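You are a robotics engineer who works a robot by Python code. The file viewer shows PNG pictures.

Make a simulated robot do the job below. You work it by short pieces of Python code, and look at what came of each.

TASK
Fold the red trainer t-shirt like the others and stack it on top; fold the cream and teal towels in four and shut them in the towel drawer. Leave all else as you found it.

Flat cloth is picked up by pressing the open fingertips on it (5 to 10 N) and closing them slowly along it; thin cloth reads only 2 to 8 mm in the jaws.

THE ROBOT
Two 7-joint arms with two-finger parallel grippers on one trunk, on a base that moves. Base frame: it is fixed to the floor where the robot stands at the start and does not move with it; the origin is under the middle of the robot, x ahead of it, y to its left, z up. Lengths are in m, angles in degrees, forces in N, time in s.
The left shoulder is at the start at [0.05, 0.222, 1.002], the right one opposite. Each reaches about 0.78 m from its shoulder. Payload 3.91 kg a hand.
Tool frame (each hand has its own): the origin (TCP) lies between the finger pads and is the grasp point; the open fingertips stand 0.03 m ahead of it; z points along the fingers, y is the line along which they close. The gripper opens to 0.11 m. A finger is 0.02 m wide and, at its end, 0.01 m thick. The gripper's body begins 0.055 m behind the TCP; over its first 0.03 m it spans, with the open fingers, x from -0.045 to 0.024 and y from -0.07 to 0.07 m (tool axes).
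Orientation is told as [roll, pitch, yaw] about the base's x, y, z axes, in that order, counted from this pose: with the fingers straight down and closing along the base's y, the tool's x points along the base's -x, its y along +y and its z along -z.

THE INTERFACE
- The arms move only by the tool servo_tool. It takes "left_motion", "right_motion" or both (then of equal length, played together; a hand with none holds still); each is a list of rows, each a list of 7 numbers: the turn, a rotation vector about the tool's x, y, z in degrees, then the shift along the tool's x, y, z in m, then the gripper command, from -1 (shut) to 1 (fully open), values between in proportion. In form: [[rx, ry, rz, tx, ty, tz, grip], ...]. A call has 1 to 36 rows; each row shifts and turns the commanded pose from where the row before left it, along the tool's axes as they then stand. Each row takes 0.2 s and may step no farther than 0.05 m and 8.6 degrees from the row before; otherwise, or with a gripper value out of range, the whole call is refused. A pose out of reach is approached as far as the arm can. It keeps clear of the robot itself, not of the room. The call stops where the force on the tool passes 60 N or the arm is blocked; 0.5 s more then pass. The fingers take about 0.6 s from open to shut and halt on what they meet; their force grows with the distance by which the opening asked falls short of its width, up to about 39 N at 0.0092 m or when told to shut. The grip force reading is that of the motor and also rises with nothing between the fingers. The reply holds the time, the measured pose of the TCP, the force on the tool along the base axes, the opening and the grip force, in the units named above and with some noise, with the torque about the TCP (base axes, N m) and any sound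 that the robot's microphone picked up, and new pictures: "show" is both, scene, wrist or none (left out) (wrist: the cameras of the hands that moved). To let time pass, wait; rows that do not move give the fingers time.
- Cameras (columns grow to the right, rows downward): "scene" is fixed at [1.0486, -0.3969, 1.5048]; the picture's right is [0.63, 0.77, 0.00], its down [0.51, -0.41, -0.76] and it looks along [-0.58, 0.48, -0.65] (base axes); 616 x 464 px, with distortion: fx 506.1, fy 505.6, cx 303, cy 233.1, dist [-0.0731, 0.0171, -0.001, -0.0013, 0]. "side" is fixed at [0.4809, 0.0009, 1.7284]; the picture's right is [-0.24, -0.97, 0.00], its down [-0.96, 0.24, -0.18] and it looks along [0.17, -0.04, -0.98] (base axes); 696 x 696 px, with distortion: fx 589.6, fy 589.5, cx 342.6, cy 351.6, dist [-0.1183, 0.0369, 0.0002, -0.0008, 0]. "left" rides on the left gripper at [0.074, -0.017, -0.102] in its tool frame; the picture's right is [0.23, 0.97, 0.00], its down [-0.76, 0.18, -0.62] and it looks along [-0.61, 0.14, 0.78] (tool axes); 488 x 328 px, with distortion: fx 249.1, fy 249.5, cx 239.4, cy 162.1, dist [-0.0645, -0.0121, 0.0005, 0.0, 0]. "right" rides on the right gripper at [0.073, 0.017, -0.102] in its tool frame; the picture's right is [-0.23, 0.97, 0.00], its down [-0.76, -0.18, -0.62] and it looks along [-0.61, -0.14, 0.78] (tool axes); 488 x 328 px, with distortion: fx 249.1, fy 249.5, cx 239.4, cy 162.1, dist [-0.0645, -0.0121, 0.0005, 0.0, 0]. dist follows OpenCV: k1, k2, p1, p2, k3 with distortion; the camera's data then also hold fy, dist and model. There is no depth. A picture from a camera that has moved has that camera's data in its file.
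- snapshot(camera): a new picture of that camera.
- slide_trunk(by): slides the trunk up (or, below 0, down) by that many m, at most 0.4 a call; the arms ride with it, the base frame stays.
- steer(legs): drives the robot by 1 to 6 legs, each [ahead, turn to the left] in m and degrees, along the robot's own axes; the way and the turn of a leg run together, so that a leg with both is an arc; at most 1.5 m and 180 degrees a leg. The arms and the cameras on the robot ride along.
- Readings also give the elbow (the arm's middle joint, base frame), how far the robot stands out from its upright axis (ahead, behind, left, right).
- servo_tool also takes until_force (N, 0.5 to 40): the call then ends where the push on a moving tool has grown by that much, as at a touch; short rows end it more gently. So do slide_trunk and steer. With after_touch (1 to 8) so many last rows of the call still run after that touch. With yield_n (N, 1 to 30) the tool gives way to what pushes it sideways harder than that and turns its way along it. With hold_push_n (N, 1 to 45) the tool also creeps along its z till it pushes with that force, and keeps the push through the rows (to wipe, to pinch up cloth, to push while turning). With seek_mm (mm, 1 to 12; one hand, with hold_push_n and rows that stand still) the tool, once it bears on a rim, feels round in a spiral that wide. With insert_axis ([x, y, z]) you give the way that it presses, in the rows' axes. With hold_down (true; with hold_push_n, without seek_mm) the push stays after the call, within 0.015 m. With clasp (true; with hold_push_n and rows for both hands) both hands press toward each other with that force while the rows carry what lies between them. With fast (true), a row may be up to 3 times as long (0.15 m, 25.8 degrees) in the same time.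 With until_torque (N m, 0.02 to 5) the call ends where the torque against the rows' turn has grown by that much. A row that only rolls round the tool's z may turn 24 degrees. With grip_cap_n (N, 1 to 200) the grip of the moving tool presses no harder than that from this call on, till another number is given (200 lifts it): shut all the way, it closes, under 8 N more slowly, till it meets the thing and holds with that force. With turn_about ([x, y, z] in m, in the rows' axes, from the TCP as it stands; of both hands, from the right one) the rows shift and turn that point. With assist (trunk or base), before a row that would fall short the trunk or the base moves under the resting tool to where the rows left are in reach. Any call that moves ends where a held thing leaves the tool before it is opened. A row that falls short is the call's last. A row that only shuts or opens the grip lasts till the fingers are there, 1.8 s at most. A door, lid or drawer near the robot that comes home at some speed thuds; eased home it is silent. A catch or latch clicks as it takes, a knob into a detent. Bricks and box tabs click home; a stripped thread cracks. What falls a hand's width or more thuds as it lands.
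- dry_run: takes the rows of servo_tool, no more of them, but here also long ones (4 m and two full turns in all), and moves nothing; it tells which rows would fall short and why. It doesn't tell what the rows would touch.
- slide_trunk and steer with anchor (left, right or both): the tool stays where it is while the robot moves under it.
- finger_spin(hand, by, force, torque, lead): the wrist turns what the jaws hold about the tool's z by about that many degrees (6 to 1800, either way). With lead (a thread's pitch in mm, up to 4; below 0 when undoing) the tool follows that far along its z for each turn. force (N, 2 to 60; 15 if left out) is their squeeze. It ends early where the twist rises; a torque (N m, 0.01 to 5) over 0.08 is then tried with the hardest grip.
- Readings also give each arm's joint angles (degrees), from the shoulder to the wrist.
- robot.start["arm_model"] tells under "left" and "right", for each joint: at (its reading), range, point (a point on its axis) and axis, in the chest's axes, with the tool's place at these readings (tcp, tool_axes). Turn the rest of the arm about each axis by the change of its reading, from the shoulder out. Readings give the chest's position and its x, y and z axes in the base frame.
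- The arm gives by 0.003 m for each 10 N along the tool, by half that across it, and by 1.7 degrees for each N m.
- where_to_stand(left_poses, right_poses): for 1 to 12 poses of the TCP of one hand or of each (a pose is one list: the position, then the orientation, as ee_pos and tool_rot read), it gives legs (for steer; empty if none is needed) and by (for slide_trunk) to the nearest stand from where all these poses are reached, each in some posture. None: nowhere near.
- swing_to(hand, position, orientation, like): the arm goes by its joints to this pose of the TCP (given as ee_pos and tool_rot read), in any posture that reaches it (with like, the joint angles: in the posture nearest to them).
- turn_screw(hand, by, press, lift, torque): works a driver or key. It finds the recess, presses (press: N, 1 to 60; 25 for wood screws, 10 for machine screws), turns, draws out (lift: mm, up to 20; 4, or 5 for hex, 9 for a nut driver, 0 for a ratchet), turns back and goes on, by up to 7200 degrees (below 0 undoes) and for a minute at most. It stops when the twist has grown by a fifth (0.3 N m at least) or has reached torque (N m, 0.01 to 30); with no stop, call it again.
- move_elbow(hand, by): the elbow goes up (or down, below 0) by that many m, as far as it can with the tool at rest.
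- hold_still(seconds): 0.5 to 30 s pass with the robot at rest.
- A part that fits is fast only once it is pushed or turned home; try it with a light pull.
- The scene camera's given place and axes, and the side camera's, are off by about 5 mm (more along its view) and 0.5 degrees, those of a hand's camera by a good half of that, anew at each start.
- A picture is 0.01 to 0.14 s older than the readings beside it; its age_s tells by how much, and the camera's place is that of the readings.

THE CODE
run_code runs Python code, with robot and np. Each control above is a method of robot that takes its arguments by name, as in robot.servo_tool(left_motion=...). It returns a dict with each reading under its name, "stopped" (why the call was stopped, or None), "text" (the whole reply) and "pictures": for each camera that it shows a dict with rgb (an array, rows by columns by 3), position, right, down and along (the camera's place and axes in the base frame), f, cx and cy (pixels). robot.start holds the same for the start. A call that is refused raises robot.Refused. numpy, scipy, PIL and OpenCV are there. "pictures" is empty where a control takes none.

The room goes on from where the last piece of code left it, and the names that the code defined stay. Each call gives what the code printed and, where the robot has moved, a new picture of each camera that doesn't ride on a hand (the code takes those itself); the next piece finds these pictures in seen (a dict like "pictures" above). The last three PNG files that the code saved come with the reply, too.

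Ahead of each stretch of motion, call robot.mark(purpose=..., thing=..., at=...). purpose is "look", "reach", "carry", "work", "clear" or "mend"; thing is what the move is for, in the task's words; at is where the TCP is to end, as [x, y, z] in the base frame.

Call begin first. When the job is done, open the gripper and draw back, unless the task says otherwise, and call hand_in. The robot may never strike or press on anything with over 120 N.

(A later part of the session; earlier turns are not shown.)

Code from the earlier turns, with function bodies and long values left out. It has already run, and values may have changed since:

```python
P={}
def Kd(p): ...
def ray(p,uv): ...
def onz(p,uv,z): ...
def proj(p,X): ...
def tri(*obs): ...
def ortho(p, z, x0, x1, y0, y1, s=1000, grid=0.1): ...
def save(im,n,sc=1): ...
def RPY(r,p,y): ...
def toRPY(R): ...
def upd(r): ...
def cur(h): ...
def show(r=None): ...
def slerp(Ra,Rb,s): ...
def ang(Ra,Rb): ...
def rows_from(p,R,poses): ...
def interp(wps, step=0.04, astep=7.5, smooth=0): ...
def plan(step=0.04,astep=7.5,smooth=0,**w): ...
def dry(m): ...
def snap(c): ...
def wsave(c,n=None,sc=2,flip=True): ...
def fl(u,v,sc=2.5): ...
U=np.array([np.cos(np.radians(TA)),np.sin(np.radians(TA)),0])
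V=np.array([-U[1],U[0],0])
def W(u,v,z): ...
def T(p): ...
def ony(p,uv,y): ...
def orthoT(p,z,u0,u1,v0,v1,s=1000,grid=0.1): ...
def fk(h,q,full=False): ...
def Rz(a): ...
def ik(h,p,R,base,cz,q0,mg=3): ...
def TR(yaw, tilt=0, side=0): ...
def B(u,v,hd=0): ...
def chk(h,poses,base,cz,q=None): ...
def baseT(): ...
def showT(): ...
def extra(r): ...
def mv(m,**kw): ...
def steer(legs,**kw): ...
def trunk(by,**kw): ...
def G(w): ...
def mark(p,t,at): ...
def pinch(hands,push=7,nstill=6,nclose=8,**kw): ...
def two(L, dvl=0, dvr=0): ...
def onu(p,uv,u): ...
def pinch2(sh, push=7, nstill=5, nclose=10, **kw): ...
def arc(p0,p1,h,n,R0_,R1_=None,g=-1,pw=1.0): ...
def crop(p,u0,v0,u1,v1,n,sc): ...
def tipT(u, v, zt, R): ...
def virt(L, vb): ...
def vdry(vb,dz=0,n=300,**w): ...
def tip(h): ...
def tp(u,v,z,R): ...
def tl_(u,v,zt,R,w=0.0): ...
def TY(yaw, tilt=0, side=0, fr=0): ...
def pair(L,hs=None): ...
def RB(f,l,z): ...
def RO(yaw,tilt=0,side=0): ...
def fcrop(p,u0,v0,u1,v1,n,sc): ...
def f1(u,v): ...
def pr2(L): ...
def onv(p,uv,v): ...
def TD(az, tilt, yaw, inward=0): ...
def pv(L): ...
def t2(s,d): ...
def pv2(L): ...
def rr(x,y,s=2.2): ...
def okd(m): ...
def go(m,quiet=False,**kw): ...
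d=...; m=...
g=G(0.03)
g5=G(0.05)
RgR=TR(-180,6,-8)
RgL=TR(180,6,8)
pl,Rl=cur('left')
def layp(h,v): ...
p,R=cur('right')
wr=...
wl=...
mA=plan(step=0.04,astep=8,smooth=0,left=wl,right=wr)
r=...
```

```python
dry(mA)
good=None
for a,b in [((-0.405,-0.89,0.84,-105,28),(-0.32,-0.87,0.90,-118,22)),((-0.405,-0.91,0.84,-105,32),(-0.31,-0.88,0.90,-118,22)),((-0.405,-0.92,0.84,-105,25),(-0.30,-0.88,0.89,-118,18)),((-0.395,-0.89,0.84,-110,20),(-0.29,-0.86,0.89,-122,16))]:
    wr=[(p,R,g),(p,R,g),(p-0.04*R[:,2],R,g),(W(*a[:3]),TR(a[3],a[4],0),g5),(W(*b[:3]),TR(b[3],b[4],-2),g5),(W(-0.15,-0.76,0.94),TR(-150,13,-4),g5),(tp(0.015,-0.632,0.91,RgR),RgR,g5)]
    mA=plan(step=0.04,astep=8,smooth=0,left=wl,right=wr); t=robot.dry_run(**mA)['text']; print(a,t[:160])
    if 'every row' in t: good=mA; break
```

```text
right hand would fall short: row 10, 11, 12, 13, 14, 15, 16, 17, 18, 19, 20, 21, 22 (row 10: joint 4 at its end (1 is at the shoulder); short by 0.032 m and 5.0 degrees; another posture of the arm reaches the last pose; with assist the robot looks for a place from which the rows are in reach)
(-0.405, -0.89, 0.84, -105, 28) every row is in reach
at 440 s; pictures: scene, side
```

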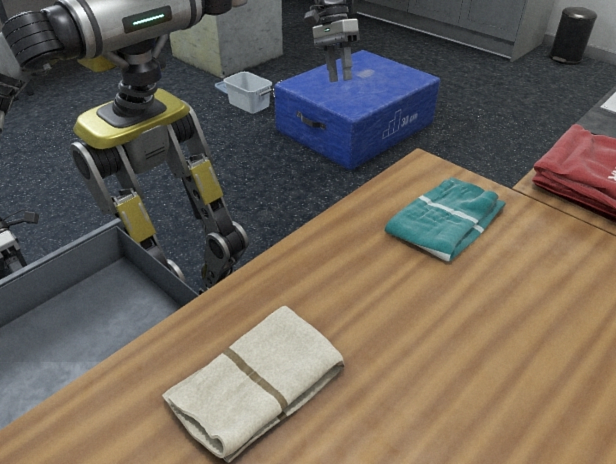

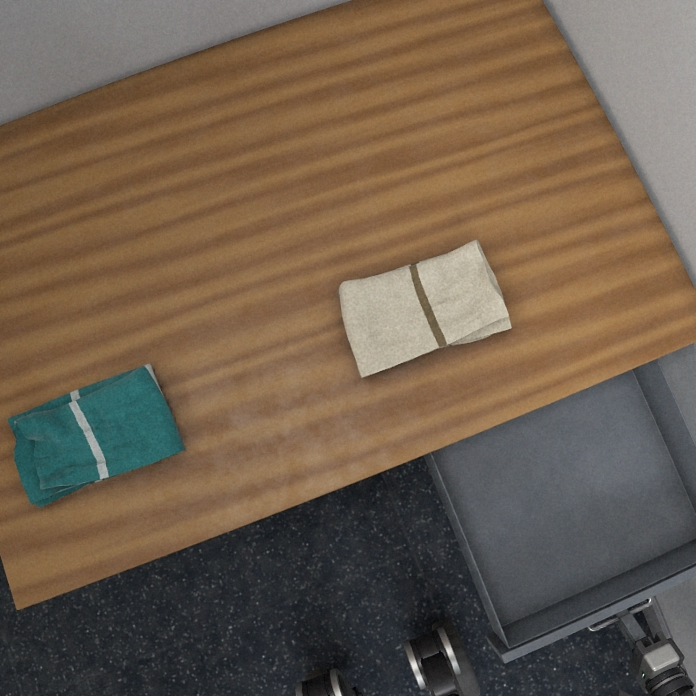

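```python
mark('clear','towel drawer',wr[-1][0]); r=mv(good)
snap('side'); save(orthoT(P['side'],0.78,-0.45,0.1,-1.22,-0.55,s=1400),'o.png')
def desc(ub):
    wl=[(tp(0.21,-0.32,0.91,RgL),RgL),(tp(0.21,-0.30,0.825,RgL),RgL),(tp(0.2,-0.25,1.10,TR(150,15,0)),TR(150,15,0))]
    wr=[(tp(0.215,-0.632,0.91,RgR),RgR),(tp(0.215,-0.65,0.825,RgR),RgR),(tp(0.2,-0.72,1.10,TR(-150,15,0)),TR(-150,15,0))]
    vdry((ub,-0.452,0.1),0,left=wl,right=wr)
desc(-0.348)
```

```text
t 446.0 stopped: None | left joints allow a turn about the tool's z of: [220.0, -140.0] | right joints allow a turn about the tool's z of: [140.0, -210.0] | stops so far: 1
baseT [-0.5482 -0.4523  0.2005] cz 1.1533 stands [0.64, 0.29, 0.38, 0.4]
  left T [ 0.007  -0.3233  0.9399] F [-3.2, -0.6, -0.7] w 0.0509 gf 0.0 q [83.0, 20.7, -83.4, 71.4, -107.3, 93.9, 49.2] elT [-0.2128 -0.1411  1.121 ]
  right T [ 0.0104 -0.6269  0.9394] F [0.3, 1.0, -0.4] w 0.05 gf 0.0 q [71.6, 24.5, -63.8, 73.5, -121.7, 103.0, 40.1] elT [-0.2287 -0.7799  1.074 ]
(-0.348, -0.452, 0.1) 0 5 every row is in reach
at 446 s; pictures: scene, side, o.png
```

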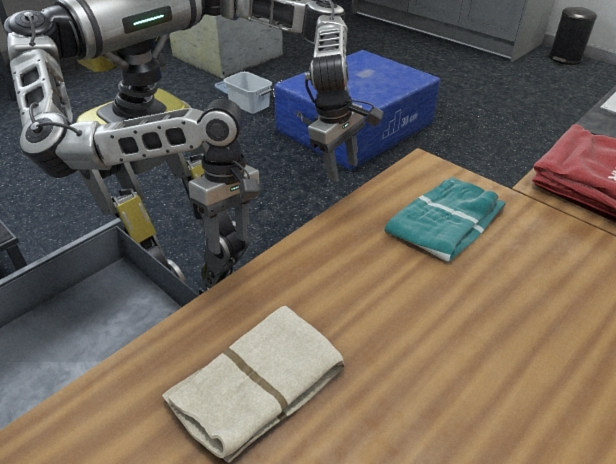

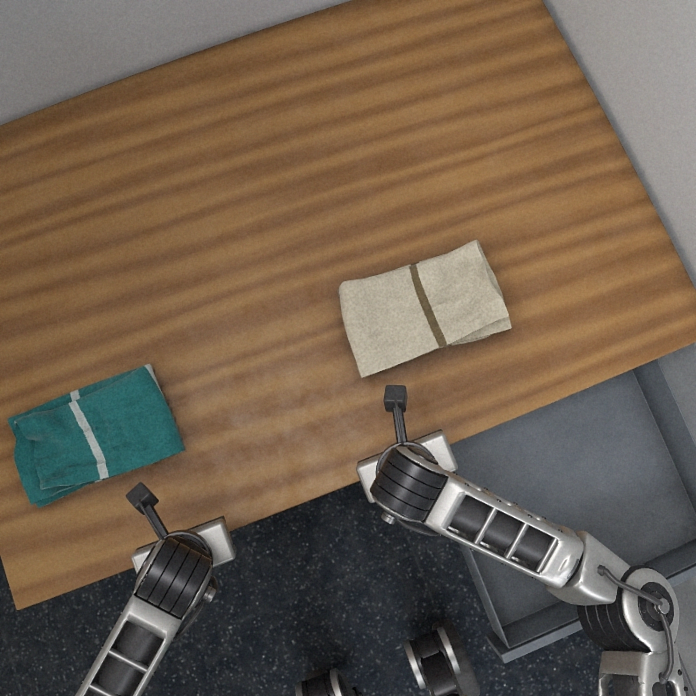

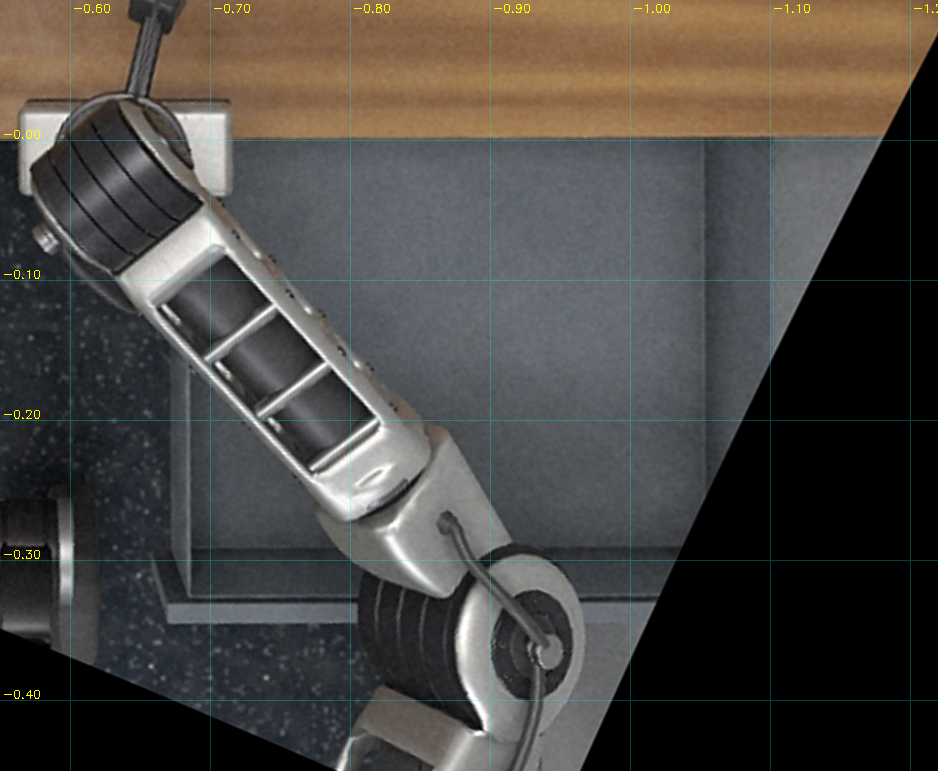

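```python
snap('scene'); crop(P['scene'],40,80,260,300,'c.png',4.5)
for uv in [(77,160),(76,133),(195,108),(192,135)]: print(uv,[onu(P['scene'],uv,u) for u in (-0.58,-0.548,-0.51)])
for z in (0.35,0.42,0.5): print(z,T(onz(P['side'],(463,655),z)),T(onz(P['side'],(408,660),z)))
print(T(onz(P['side'],(503,662),0.785)))
```

```text
(77, 160) [array([-0.58  , -0.6367,  0.8279]), array([-0.548 , -0.6474,  0.8469]), array([-0.51  , -0.66  ,  0.8694])]
(76, 133) [array([-0.58  , -0.6183,  0.8967]), array([-0.548 , -0.6295,  0.9137]), array([-0.51  , -0.6427,  0.934 ])]
(195, 108) [array([-0.58  , -0.2693,  0.832 ]), array([-0.548 , -0.2902,  0.8509]), array([-0.51  , -0.315 ,  0.8733])]
(192, 135) [array([-0.58  , -0.2933,  0.7537]), array([-0.548 , -0.3135,  0.7748]), array([-0.51  , -0.3376,  0.7999])]
0.35 [-0.4693 -0.6436  0.35  ] [-0.4331 -0.5245  0.35  ]
0.42 [-0.4432 -0.6389  0.42  ] [-0.4088 -0.5258  0.42  ]
0.5 [-0.4133 -0.6335  0.5   ] [-0.381  -0.5274  0.5   ]
[-0.3406 -0.668   0.785 ]
at 446 s; pictures: c.png
```

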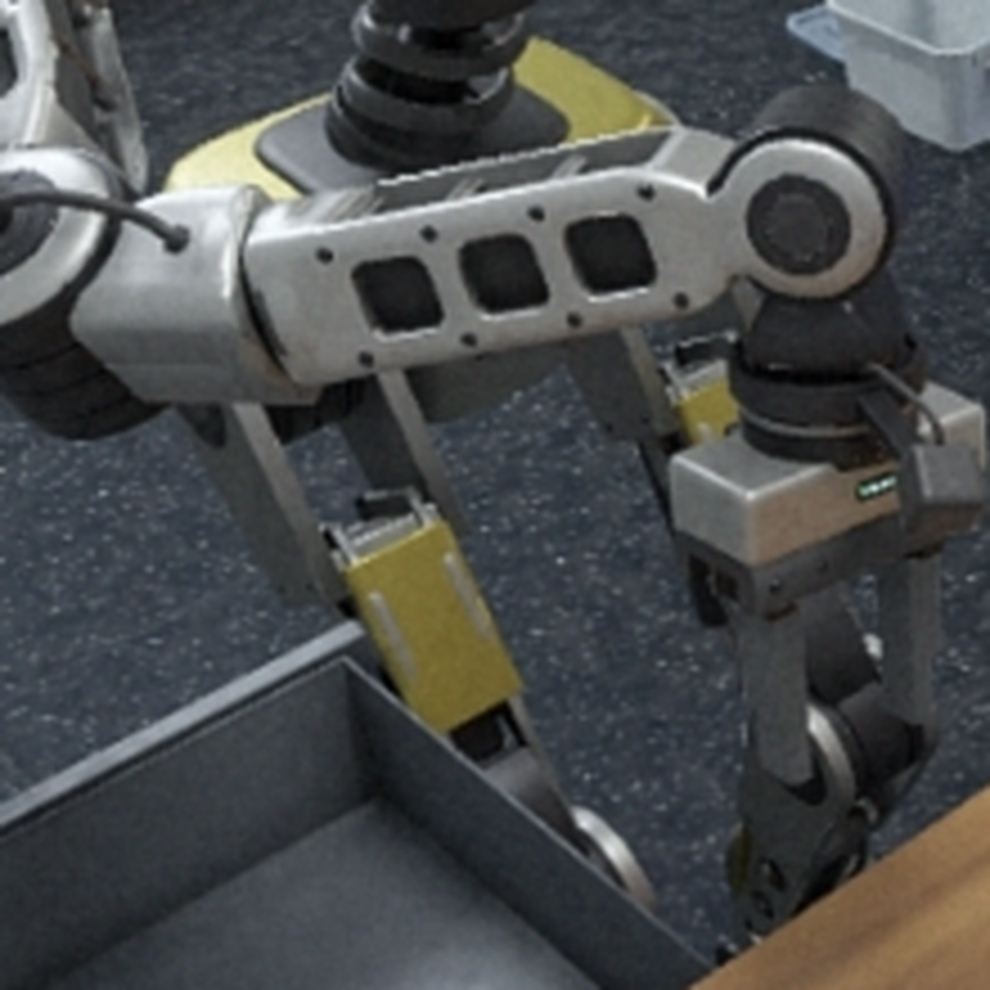

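```python
mark('reach','cream and teal towels',tp(0.215,-0.632,0.83,RgR))
r=steer([[0.215,8]])
wl=[(tp(0.21,-0.319,0.875,RgL),RgL,g5)]; wr=[(tp(0.215,-0.632,0.875,RgR),RgR,g5)]
m=plan(step=0.03,astep=6,left=wl,right=wr)
if okd(m) and not r['stopped']:
    r=mv(m); snap('left');snap('right');snap('scene'); wsave('left'); wsave('right'); save(P['scene']['rgb'],'scene.png',2)
else: dry(m)
```

```text
t 447.9 stopped: None | stops so far: 1
baseT [-0.3359 -0.4388  8.3005] cz 1.1532 stands [0.64, 0.29, 0.38, 0.4]
  left T [ 0.1951 -0.2306  0.94  ] F [-2.3, -1.6, -1.4] w 0.0509 gf 0.0 q [83.0, 20.8, -83.4, 71.5, -107.3, 94.0, 49.3] elT [-0.0483 -0.0817  1.121 ]
  right T [ 0.2423 -0.5306  0.9396] F [0.4, 0.5, -0.1] w 0.05 gf 0.1 q [71.7, 24.5, -63.8, 73.4, -121.7, 103.0, 40.1] elT [ 0.027  -0.7156  1.074 ]
t 449.8 stopped: None | left joints allow a turn about the tool's z of: [220.0, -130.0] | right joints allow a turn about the tool's z of: [140.0, -220.0] | stops so far: 1
baseT [-0.3327 -0.4358  8.3005] cz 1.1533 stands [0.64, 0.29, 0.3, 0.48]
  left T [ 0.207  -0.324   0.9048] F [-2.0, 0.5, 1.6] w 0.0509 gf 0.1 q [80.5, 5.6, -85.9, 60.1, -109.5, 89.7, 45.9] elT [-0.0263 -0.157   1.105 ]
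  right T [ 0.212  -0.6282  0.9049] F [-0.4, 1.5, -0.7] w 0.05 gf 0.0 q [63.1, 41.6, -61.3, 87.6, -120.6, 100.3, 45.6] elT [-0.0146 -0.8002  1.056 ]
at 450 s; pictures: scene, side, left.png, right.png, scene.png
```

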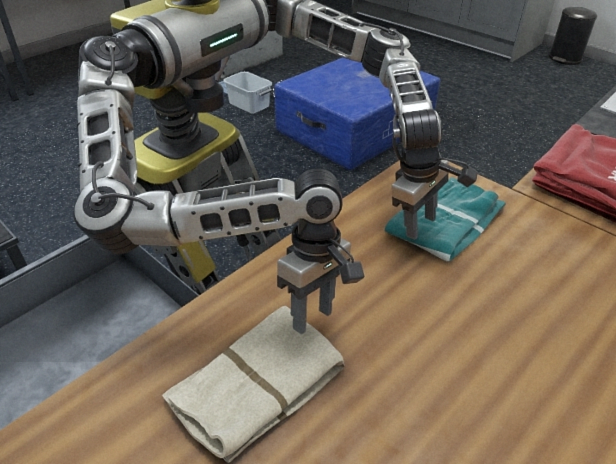

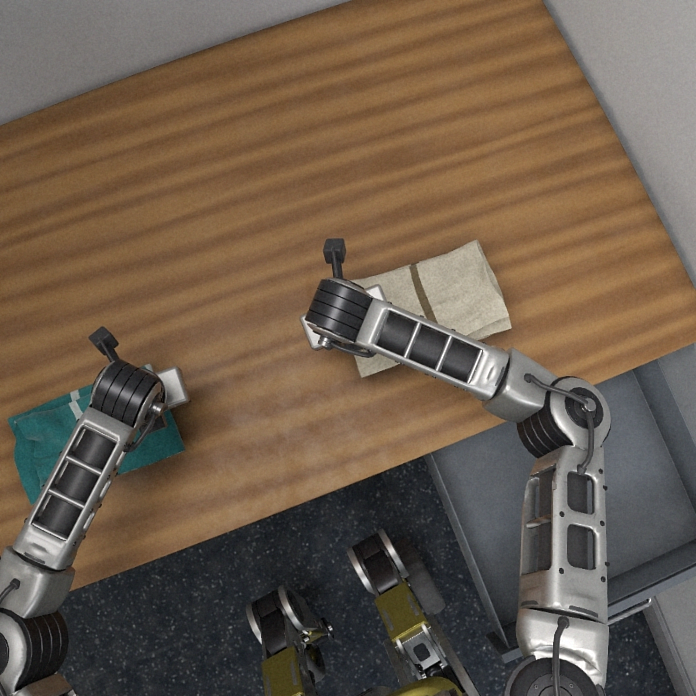

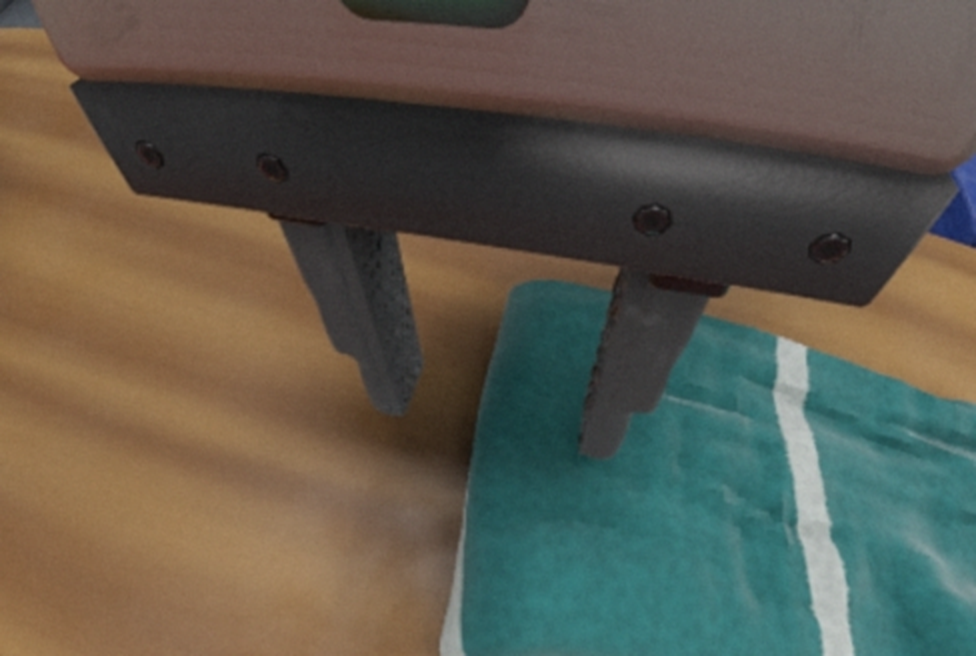

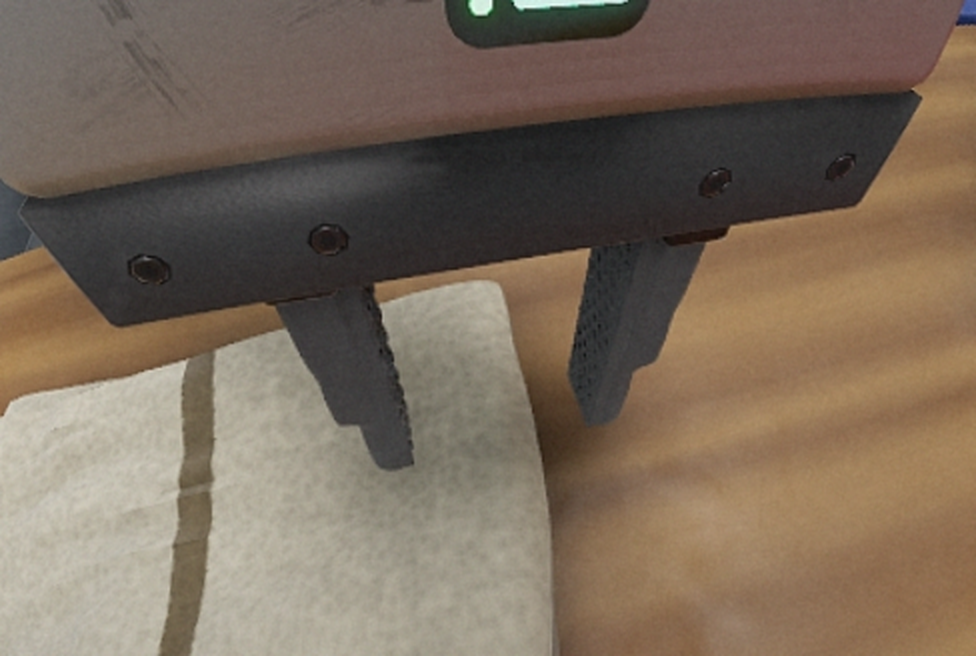

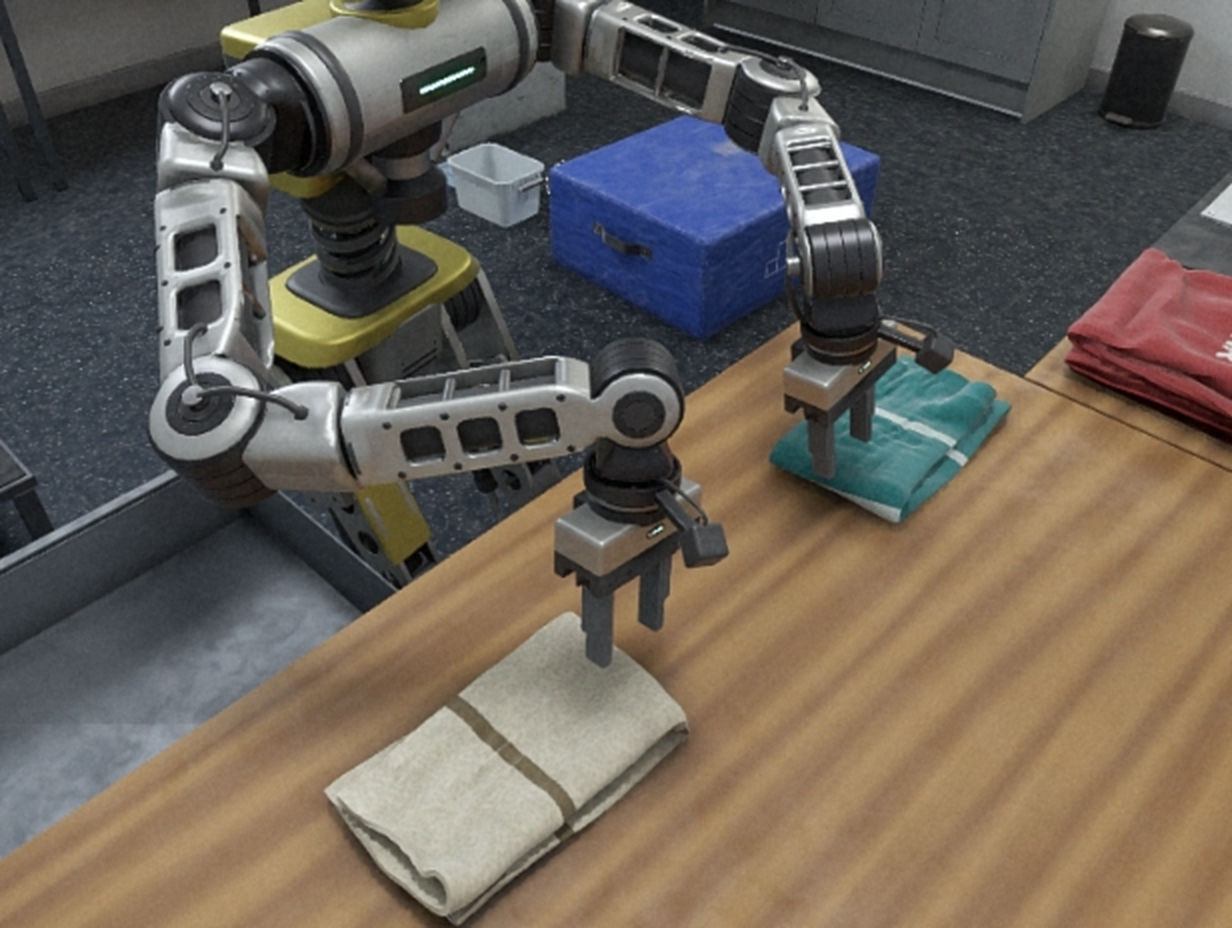

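```python
EL=[T(onz(P['left'],fl(*uv,2),0.834)) for uv in [(510,290),(476,430),(463,530),(440,650)]]; print(EL)
ER=[T(onz(P['right'],fl(*uv,2),0.834)) for uv in [(502,290),(536,430),(550,530),(555,650)]]; print(ER)
vL=np.interp(0.21,[e[0] for e in EL],[e[1] for e in EL]); vR=np.interp(0.215,[e[0] for e in ER],[e[1] for e in ER]); print(vL,vR)
wl=[(tp(0.21,vL+0.008,0.838,RgL),RgL,g5)]; wr=[(tp(0.215,vR-0.008,0.838,RgR),RgR,g5)]
r=mv(plan(step=0.013,left=wl,right=wr))
snap('left');snap('right'); wsave('left','a.png')
r=pinch2({'left':0.019*V,'right':-0.019*V},push=7)
snap('left');snap('right');snap('scene'); wsave('left'); wsave('right'); crop(P['scene'],150,160,520,464,'c.png',3)
```

```text
[array([ 0.1347, -0.3255,  0.834 ]), array([ 0.2027, -0.324 ,  0.834 ]), array([ 0.239 , -0.3194,  0.834 ]), array([ 0.276 , -0.3171,  0.834 ])]
[array([ 0.143 , -0.6177,  0.834 ]), array([ 0.2101, -0.6206,  0.834 ]), array([ 0.2462, -0.6255,  0.834 ]), array([ 0.2816, -0.634 ,  0.834 ])]
-0.32309282274452134 -0.6212647755069837
t 450.9 stopped: None | left joints allow a turn about the tool's z of: [220.0, -130.0] | right joints allow a turn about the tool's z of: [150.0, -220.0] | stops so far: 1
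baseT [-0.3327 -0.4358  8.3005] cz 1.1533 stands [0.64, 0.29, 0.3, 0.47]
  left T [ 0.2062 -0.319   0.8672] F [-1.7, 0.0, 0.8] w 0.0509 gf 0.1 q [77.1, 5.6, -87.7, 58.4, -111.3, 85.7, 45.3] elT [-0.0294 -0.1576  1.087 ]
  right T [ 0.2119 -0.6242  0.8672] F [0.9, 1.1, 1.1] w 0.05 gf 0.3 q [59.9, 40.4, -63.0, 85.4, -123.0, 95.7, 45.8] elT [-0.0181 -0.7957  1.042 ]
t 454.5 stopped: None | left joints allow a turn about the tool's z of: [210.0, -130.0] | right joints allow a turn about the tool's z of: [150.0, -220.0] | stops so far: 1
baseT [-0.3327 -0.4358  8.3005] cz 1.1533 stands [0.64, 0.29, 0.31, 0.48]
  left T [ 0.2077 -0.2999  0.8615] F [-0.6, -5.0, 5.8] w 0.0087 gf 32.8 q [76.5, 8.4, -87.8, 59.6, -111.6, 84.3, 44.1] elT [-0.0327 -0.1431  1.085 ]
  right T [ 0.2129 -0.6441  0.8624] F [0.1, 2.9, 6.7] w 0.0089 gf 37.5 q [59.0, 42.9, -62.7, 85.0, -122.4, 93.9, 43.2] elT [-0.0255 -0.8069  1.042 ]
at 455 s; pictures: scene, side, left.png, right.png, c.png
```

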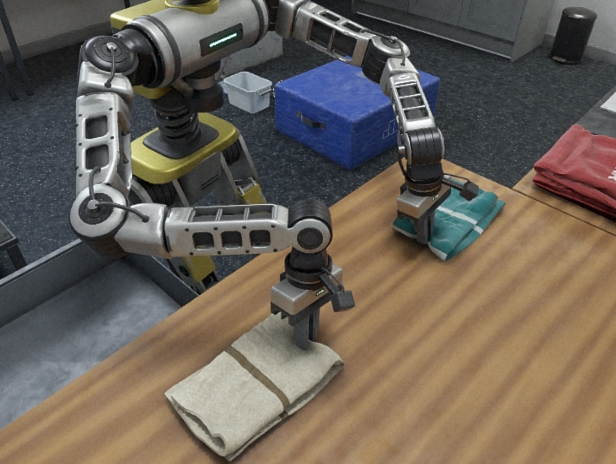

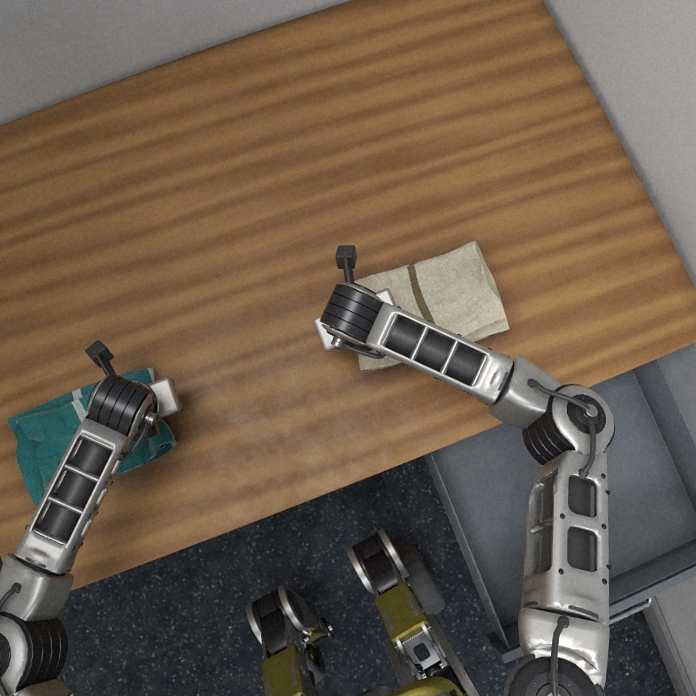

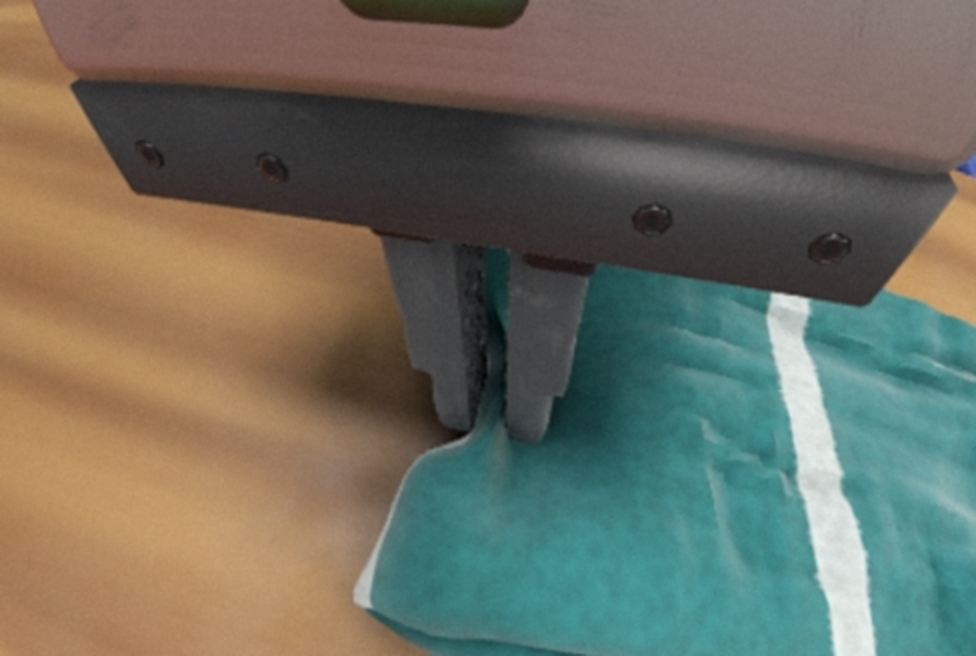

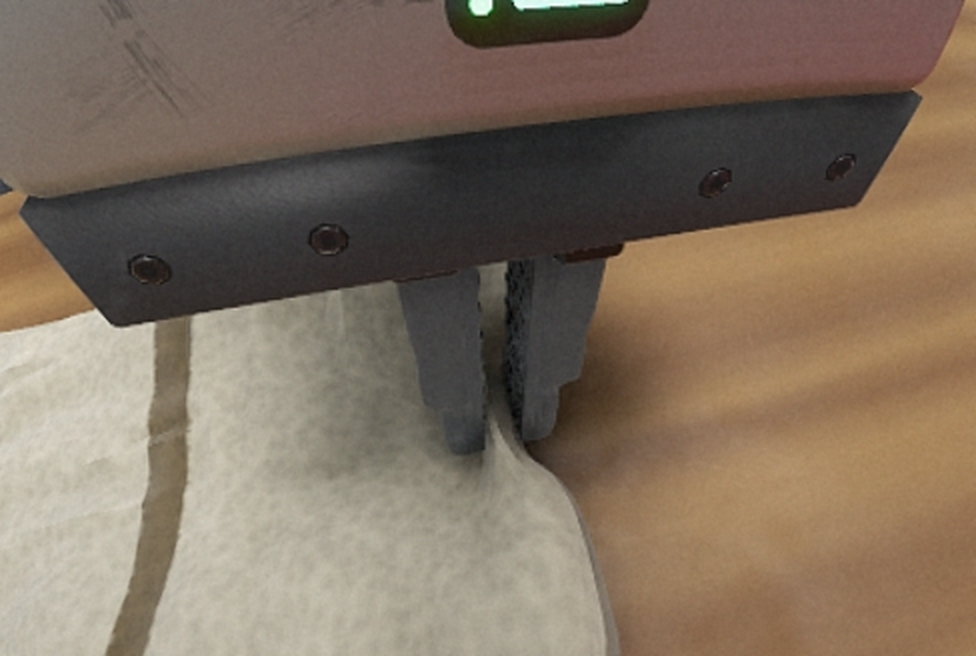

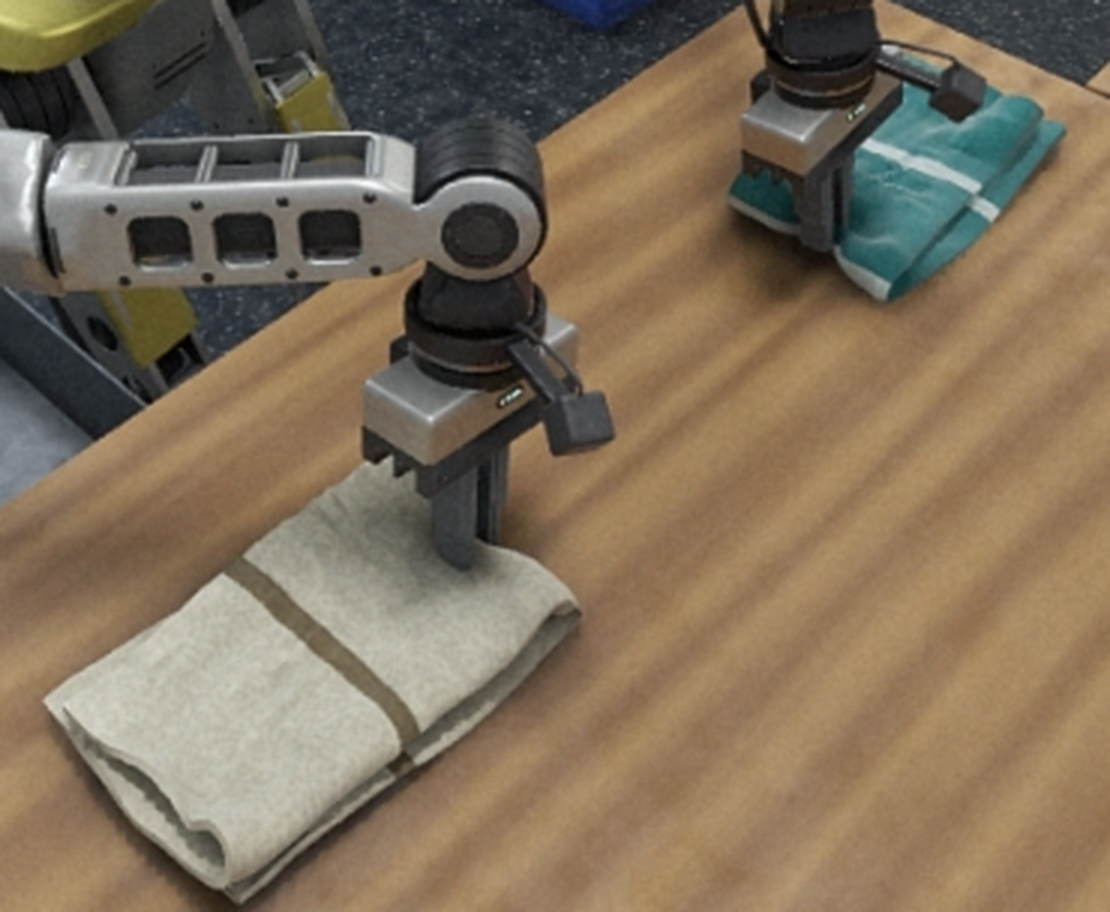

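```python
pl,Rl=cur('left'); pr_,Rr=cur('right')
def LL(L): return [(tp(u,v,z,TR(y,t,s)),TR(y,t,s),-1) for u,v,z,y,t,s in L]
wl=[(pl+[0,0,0.004],Rl,-1)]+LL([(0.21,-0.292,0.87,180,6,8),(0.21,-0.265,0.95,180,8,6),(0.205,-0.22,1.03,180,12,4),(0.20,-0.18,1.09,178,16,2)])
wr=[(pr_+[0,0,0.004],Rr,-1)]+LL([(0.215,-0.652,0.87,-180,6,-8),(0.215,-0.68,0.95,-180,10,-4),(0.21,-0.725,1.03,-180,16,0),(0.205,-0.765,1.09,-178,22,4)])
m=plan(step=0.02,astep=6,left=wl,right=wr); r=dry(m)
if 'every row' in r['text']:
    mark('carry','cream and teal towels',wr[-1][0]); r=mv(m)
    snap('left');snap('right');snap('scene'); wsave('left'); wsave('right'); save(P['scene']['rgb'],'scene.png',2)
```

```text
every row is in reach
t 458.4 stopped: None | left joints allow a turn about the tool's z of: [200.0, -140.0] | right joints allow a turn about the tool's z of: [140.0, -200.0] | stops so far: 1
baseT [-0.3327 -0.4358  8.3005] cz 1.1532 stands [0.62, 0.29, 0.43, 0.56]
  left T [ 0.1924 -0.1799  1.1162] F [-0.6, -1.9, -1.1] w 0.008 gf 29.0 q [97.6, 31.8, -73.6, 78.2, -99.4, 100.1, 34.1] elT [-0.0794 -0.0316  1.194 ]
  right T [ 0.1943 -0.7674  1.1132] F [0.1, 1.0, -0.4] w 0.0082 gf 34.9 q [74.1, 67.1, -42.3, 96.0, -102.3, 103.1, 29.1] elT [-0.0878 -0.896   1.132 ]
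at 459 s; pictures: scene, side, left.png, right.png, scene.png
```

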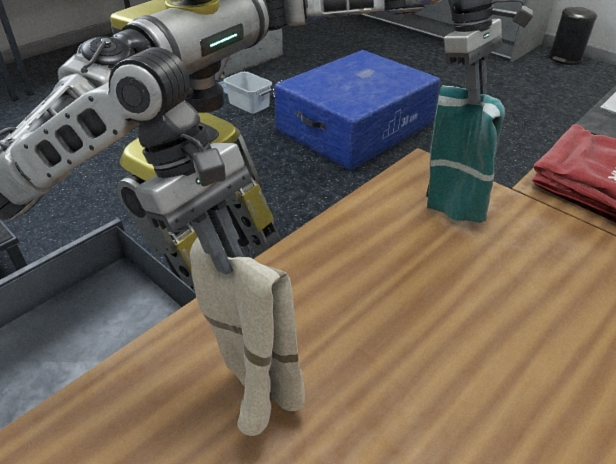

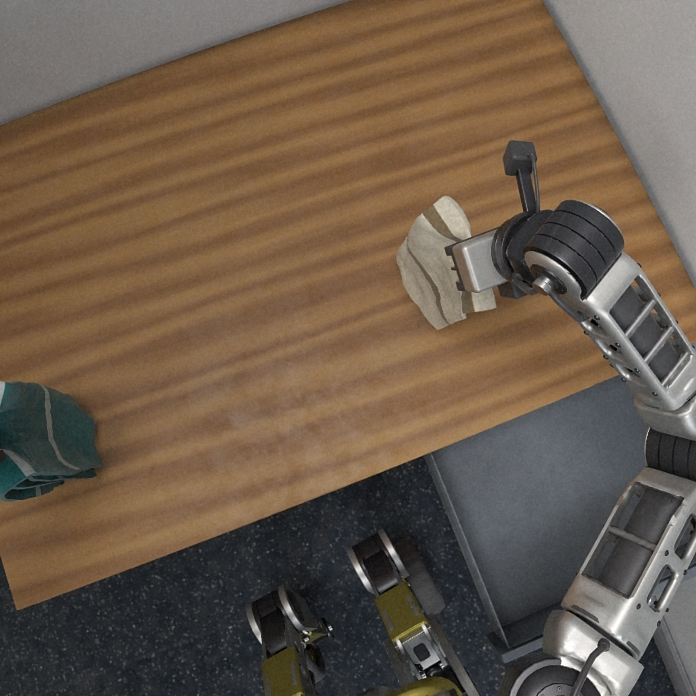

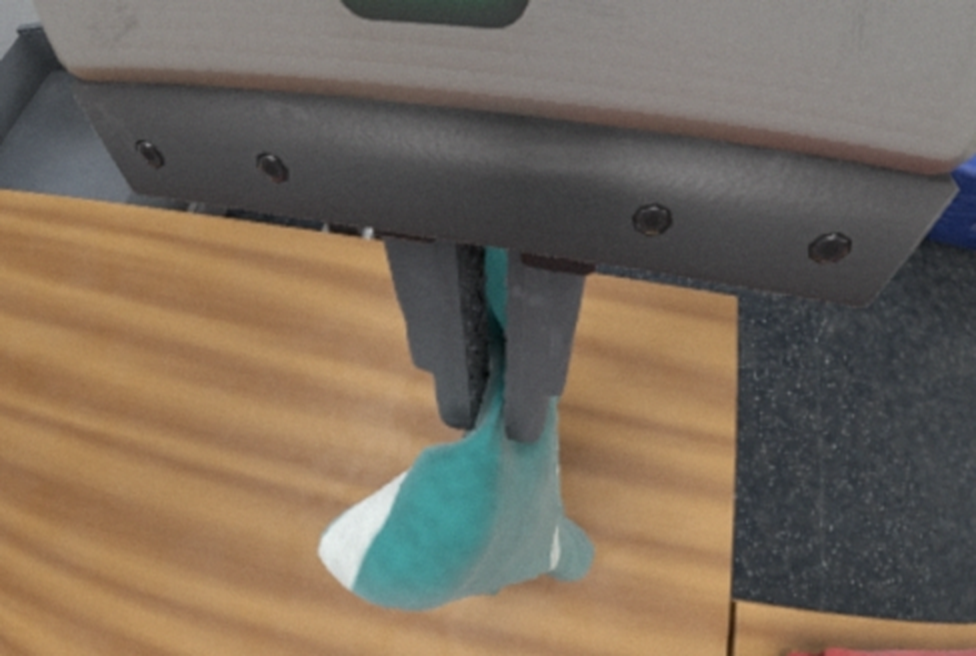

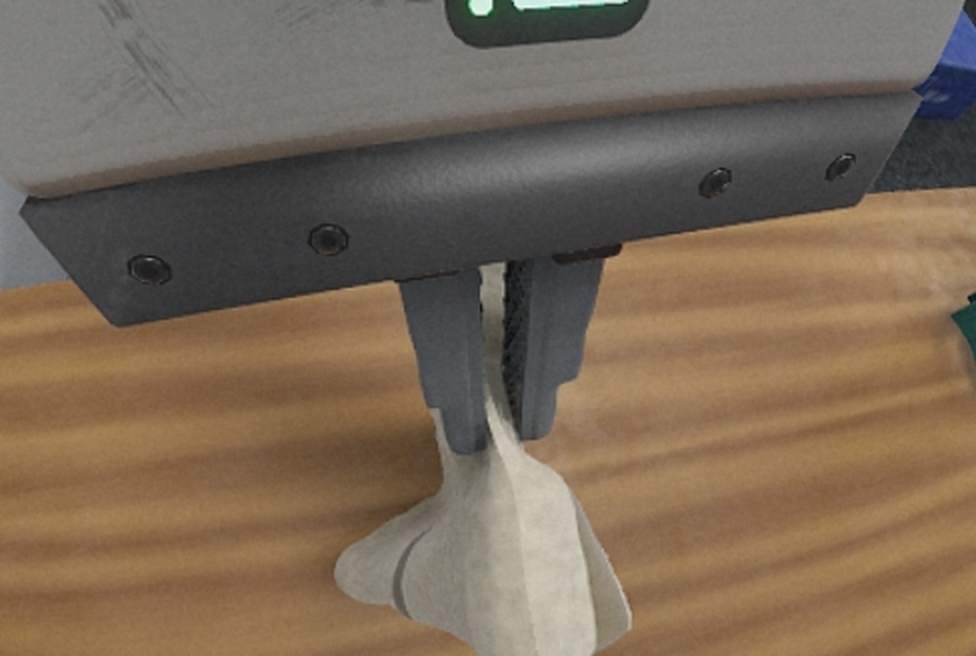

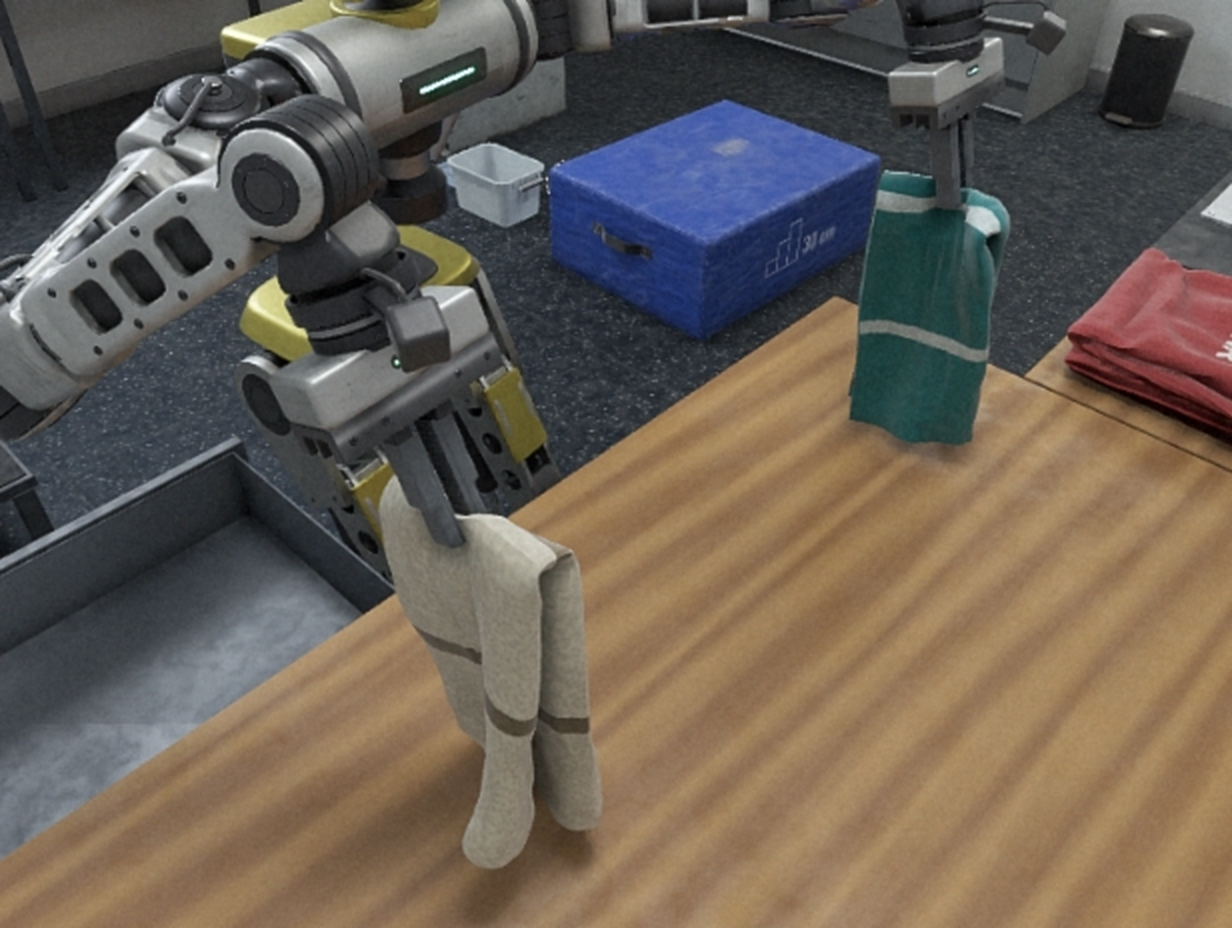

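```python
dh=8.3+38
RL1=Rz(dh)@TR(90,14,0); RR1=Rz(dh)@TR(-90,18,0)
pl,Rl=cur('left'); pr_,Rr=cur('right')
tl=RB(0.50,0.22,1.10)-0.03*RL1[:,2]; tr_=RB(0.53,-0.17,1.10)-0.03*RR1[:,2]
wl=[(pl+(tl-pl)*s,slerp(Rl,RL1,s),-1) for s in (0.1,0.5,0.9,1)]; wr=[(pr_+(tr_-pr_)*s,slerp(Rr,RR1,s),-1) for s in (0.1,0.5,0.9,1)]
m=plan(step=0.02,astep=7.5,left=wl,right=wr); print(len(m['left_motion'])); r=dry(m)
if 'every row' in r['text']:
    mark('carry','cream and teal towels',W(-0.275,-0.99,0.755)); r=mv(m)
    if not r['stopped']:
        r=steer([[-0.215,-8],[0,-38]]); upd(robot.hold_still(seconds=1.0))
    snap('left');snap('right');snap('scene');snap('side'); wsave('left'); wsave('right'); save(P['scene']['rgb'],'scene.png',2)
```

```text
20
every row is in reach
t 468.2 stopped: None | left joints allow a turn about the tool's z of: [170.0, -170.0] | right joints allow a turn about the tool's z of: [250.0, -90.0] | stops so far: 1
baseT [-0.3327 -0.4358  8.3005] cz 1.1527 stands [0.56, 0.29, 0.46, 0.46]
  left T [ 0.1255 -0.1517  1.1282] F [-1.0, -1.4, -2.7] w 0.0078 gf 28.6 q [110.9, 39.9, -89.3, 90.8, -88.0, 103.3, -2.4] elT [-0.1182 -0.0026  1.239 ]
  right T [ 0.2089 -0.5345  1.1294] F [0.2, -0.6, -1.3] w 0.0078 gf 33.2 q [89.3, 36.5, -58.0, 86.7, -96.5, 103.5, -80.2] elT [ 0.0178 -0.7739  1.16  ]
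t 471.9 stopped: None | stops so far: 1
baseT [ -0.5489  -0.452  -37.4995] cz 1.1527 stands [0.56, 0.29, 0.46, 0.46]
  left T [-0.0239 -0.5821  1.1283] F [-1.2, 0.7, -1.0] w 0.0074 gf 27.6 q [110.9, 39.7, -89.4, 90.4, -88.0, 103.5, -2.8] elT [-0.0878 -0.3046  1.239 ]
  right T [-0.2409 -0.9086  1.1289] F [-0.7, -1.0, -0.1] w 0.0076 gf 31.7 q [89.3, 36.5, -58.2, 86.8, -96.7, 103.4, -80.4] elT [-0.5465 -0.9394  1.16  ]
at 474 s; pictures: scene, side, left.png, right.png, scene.png
```

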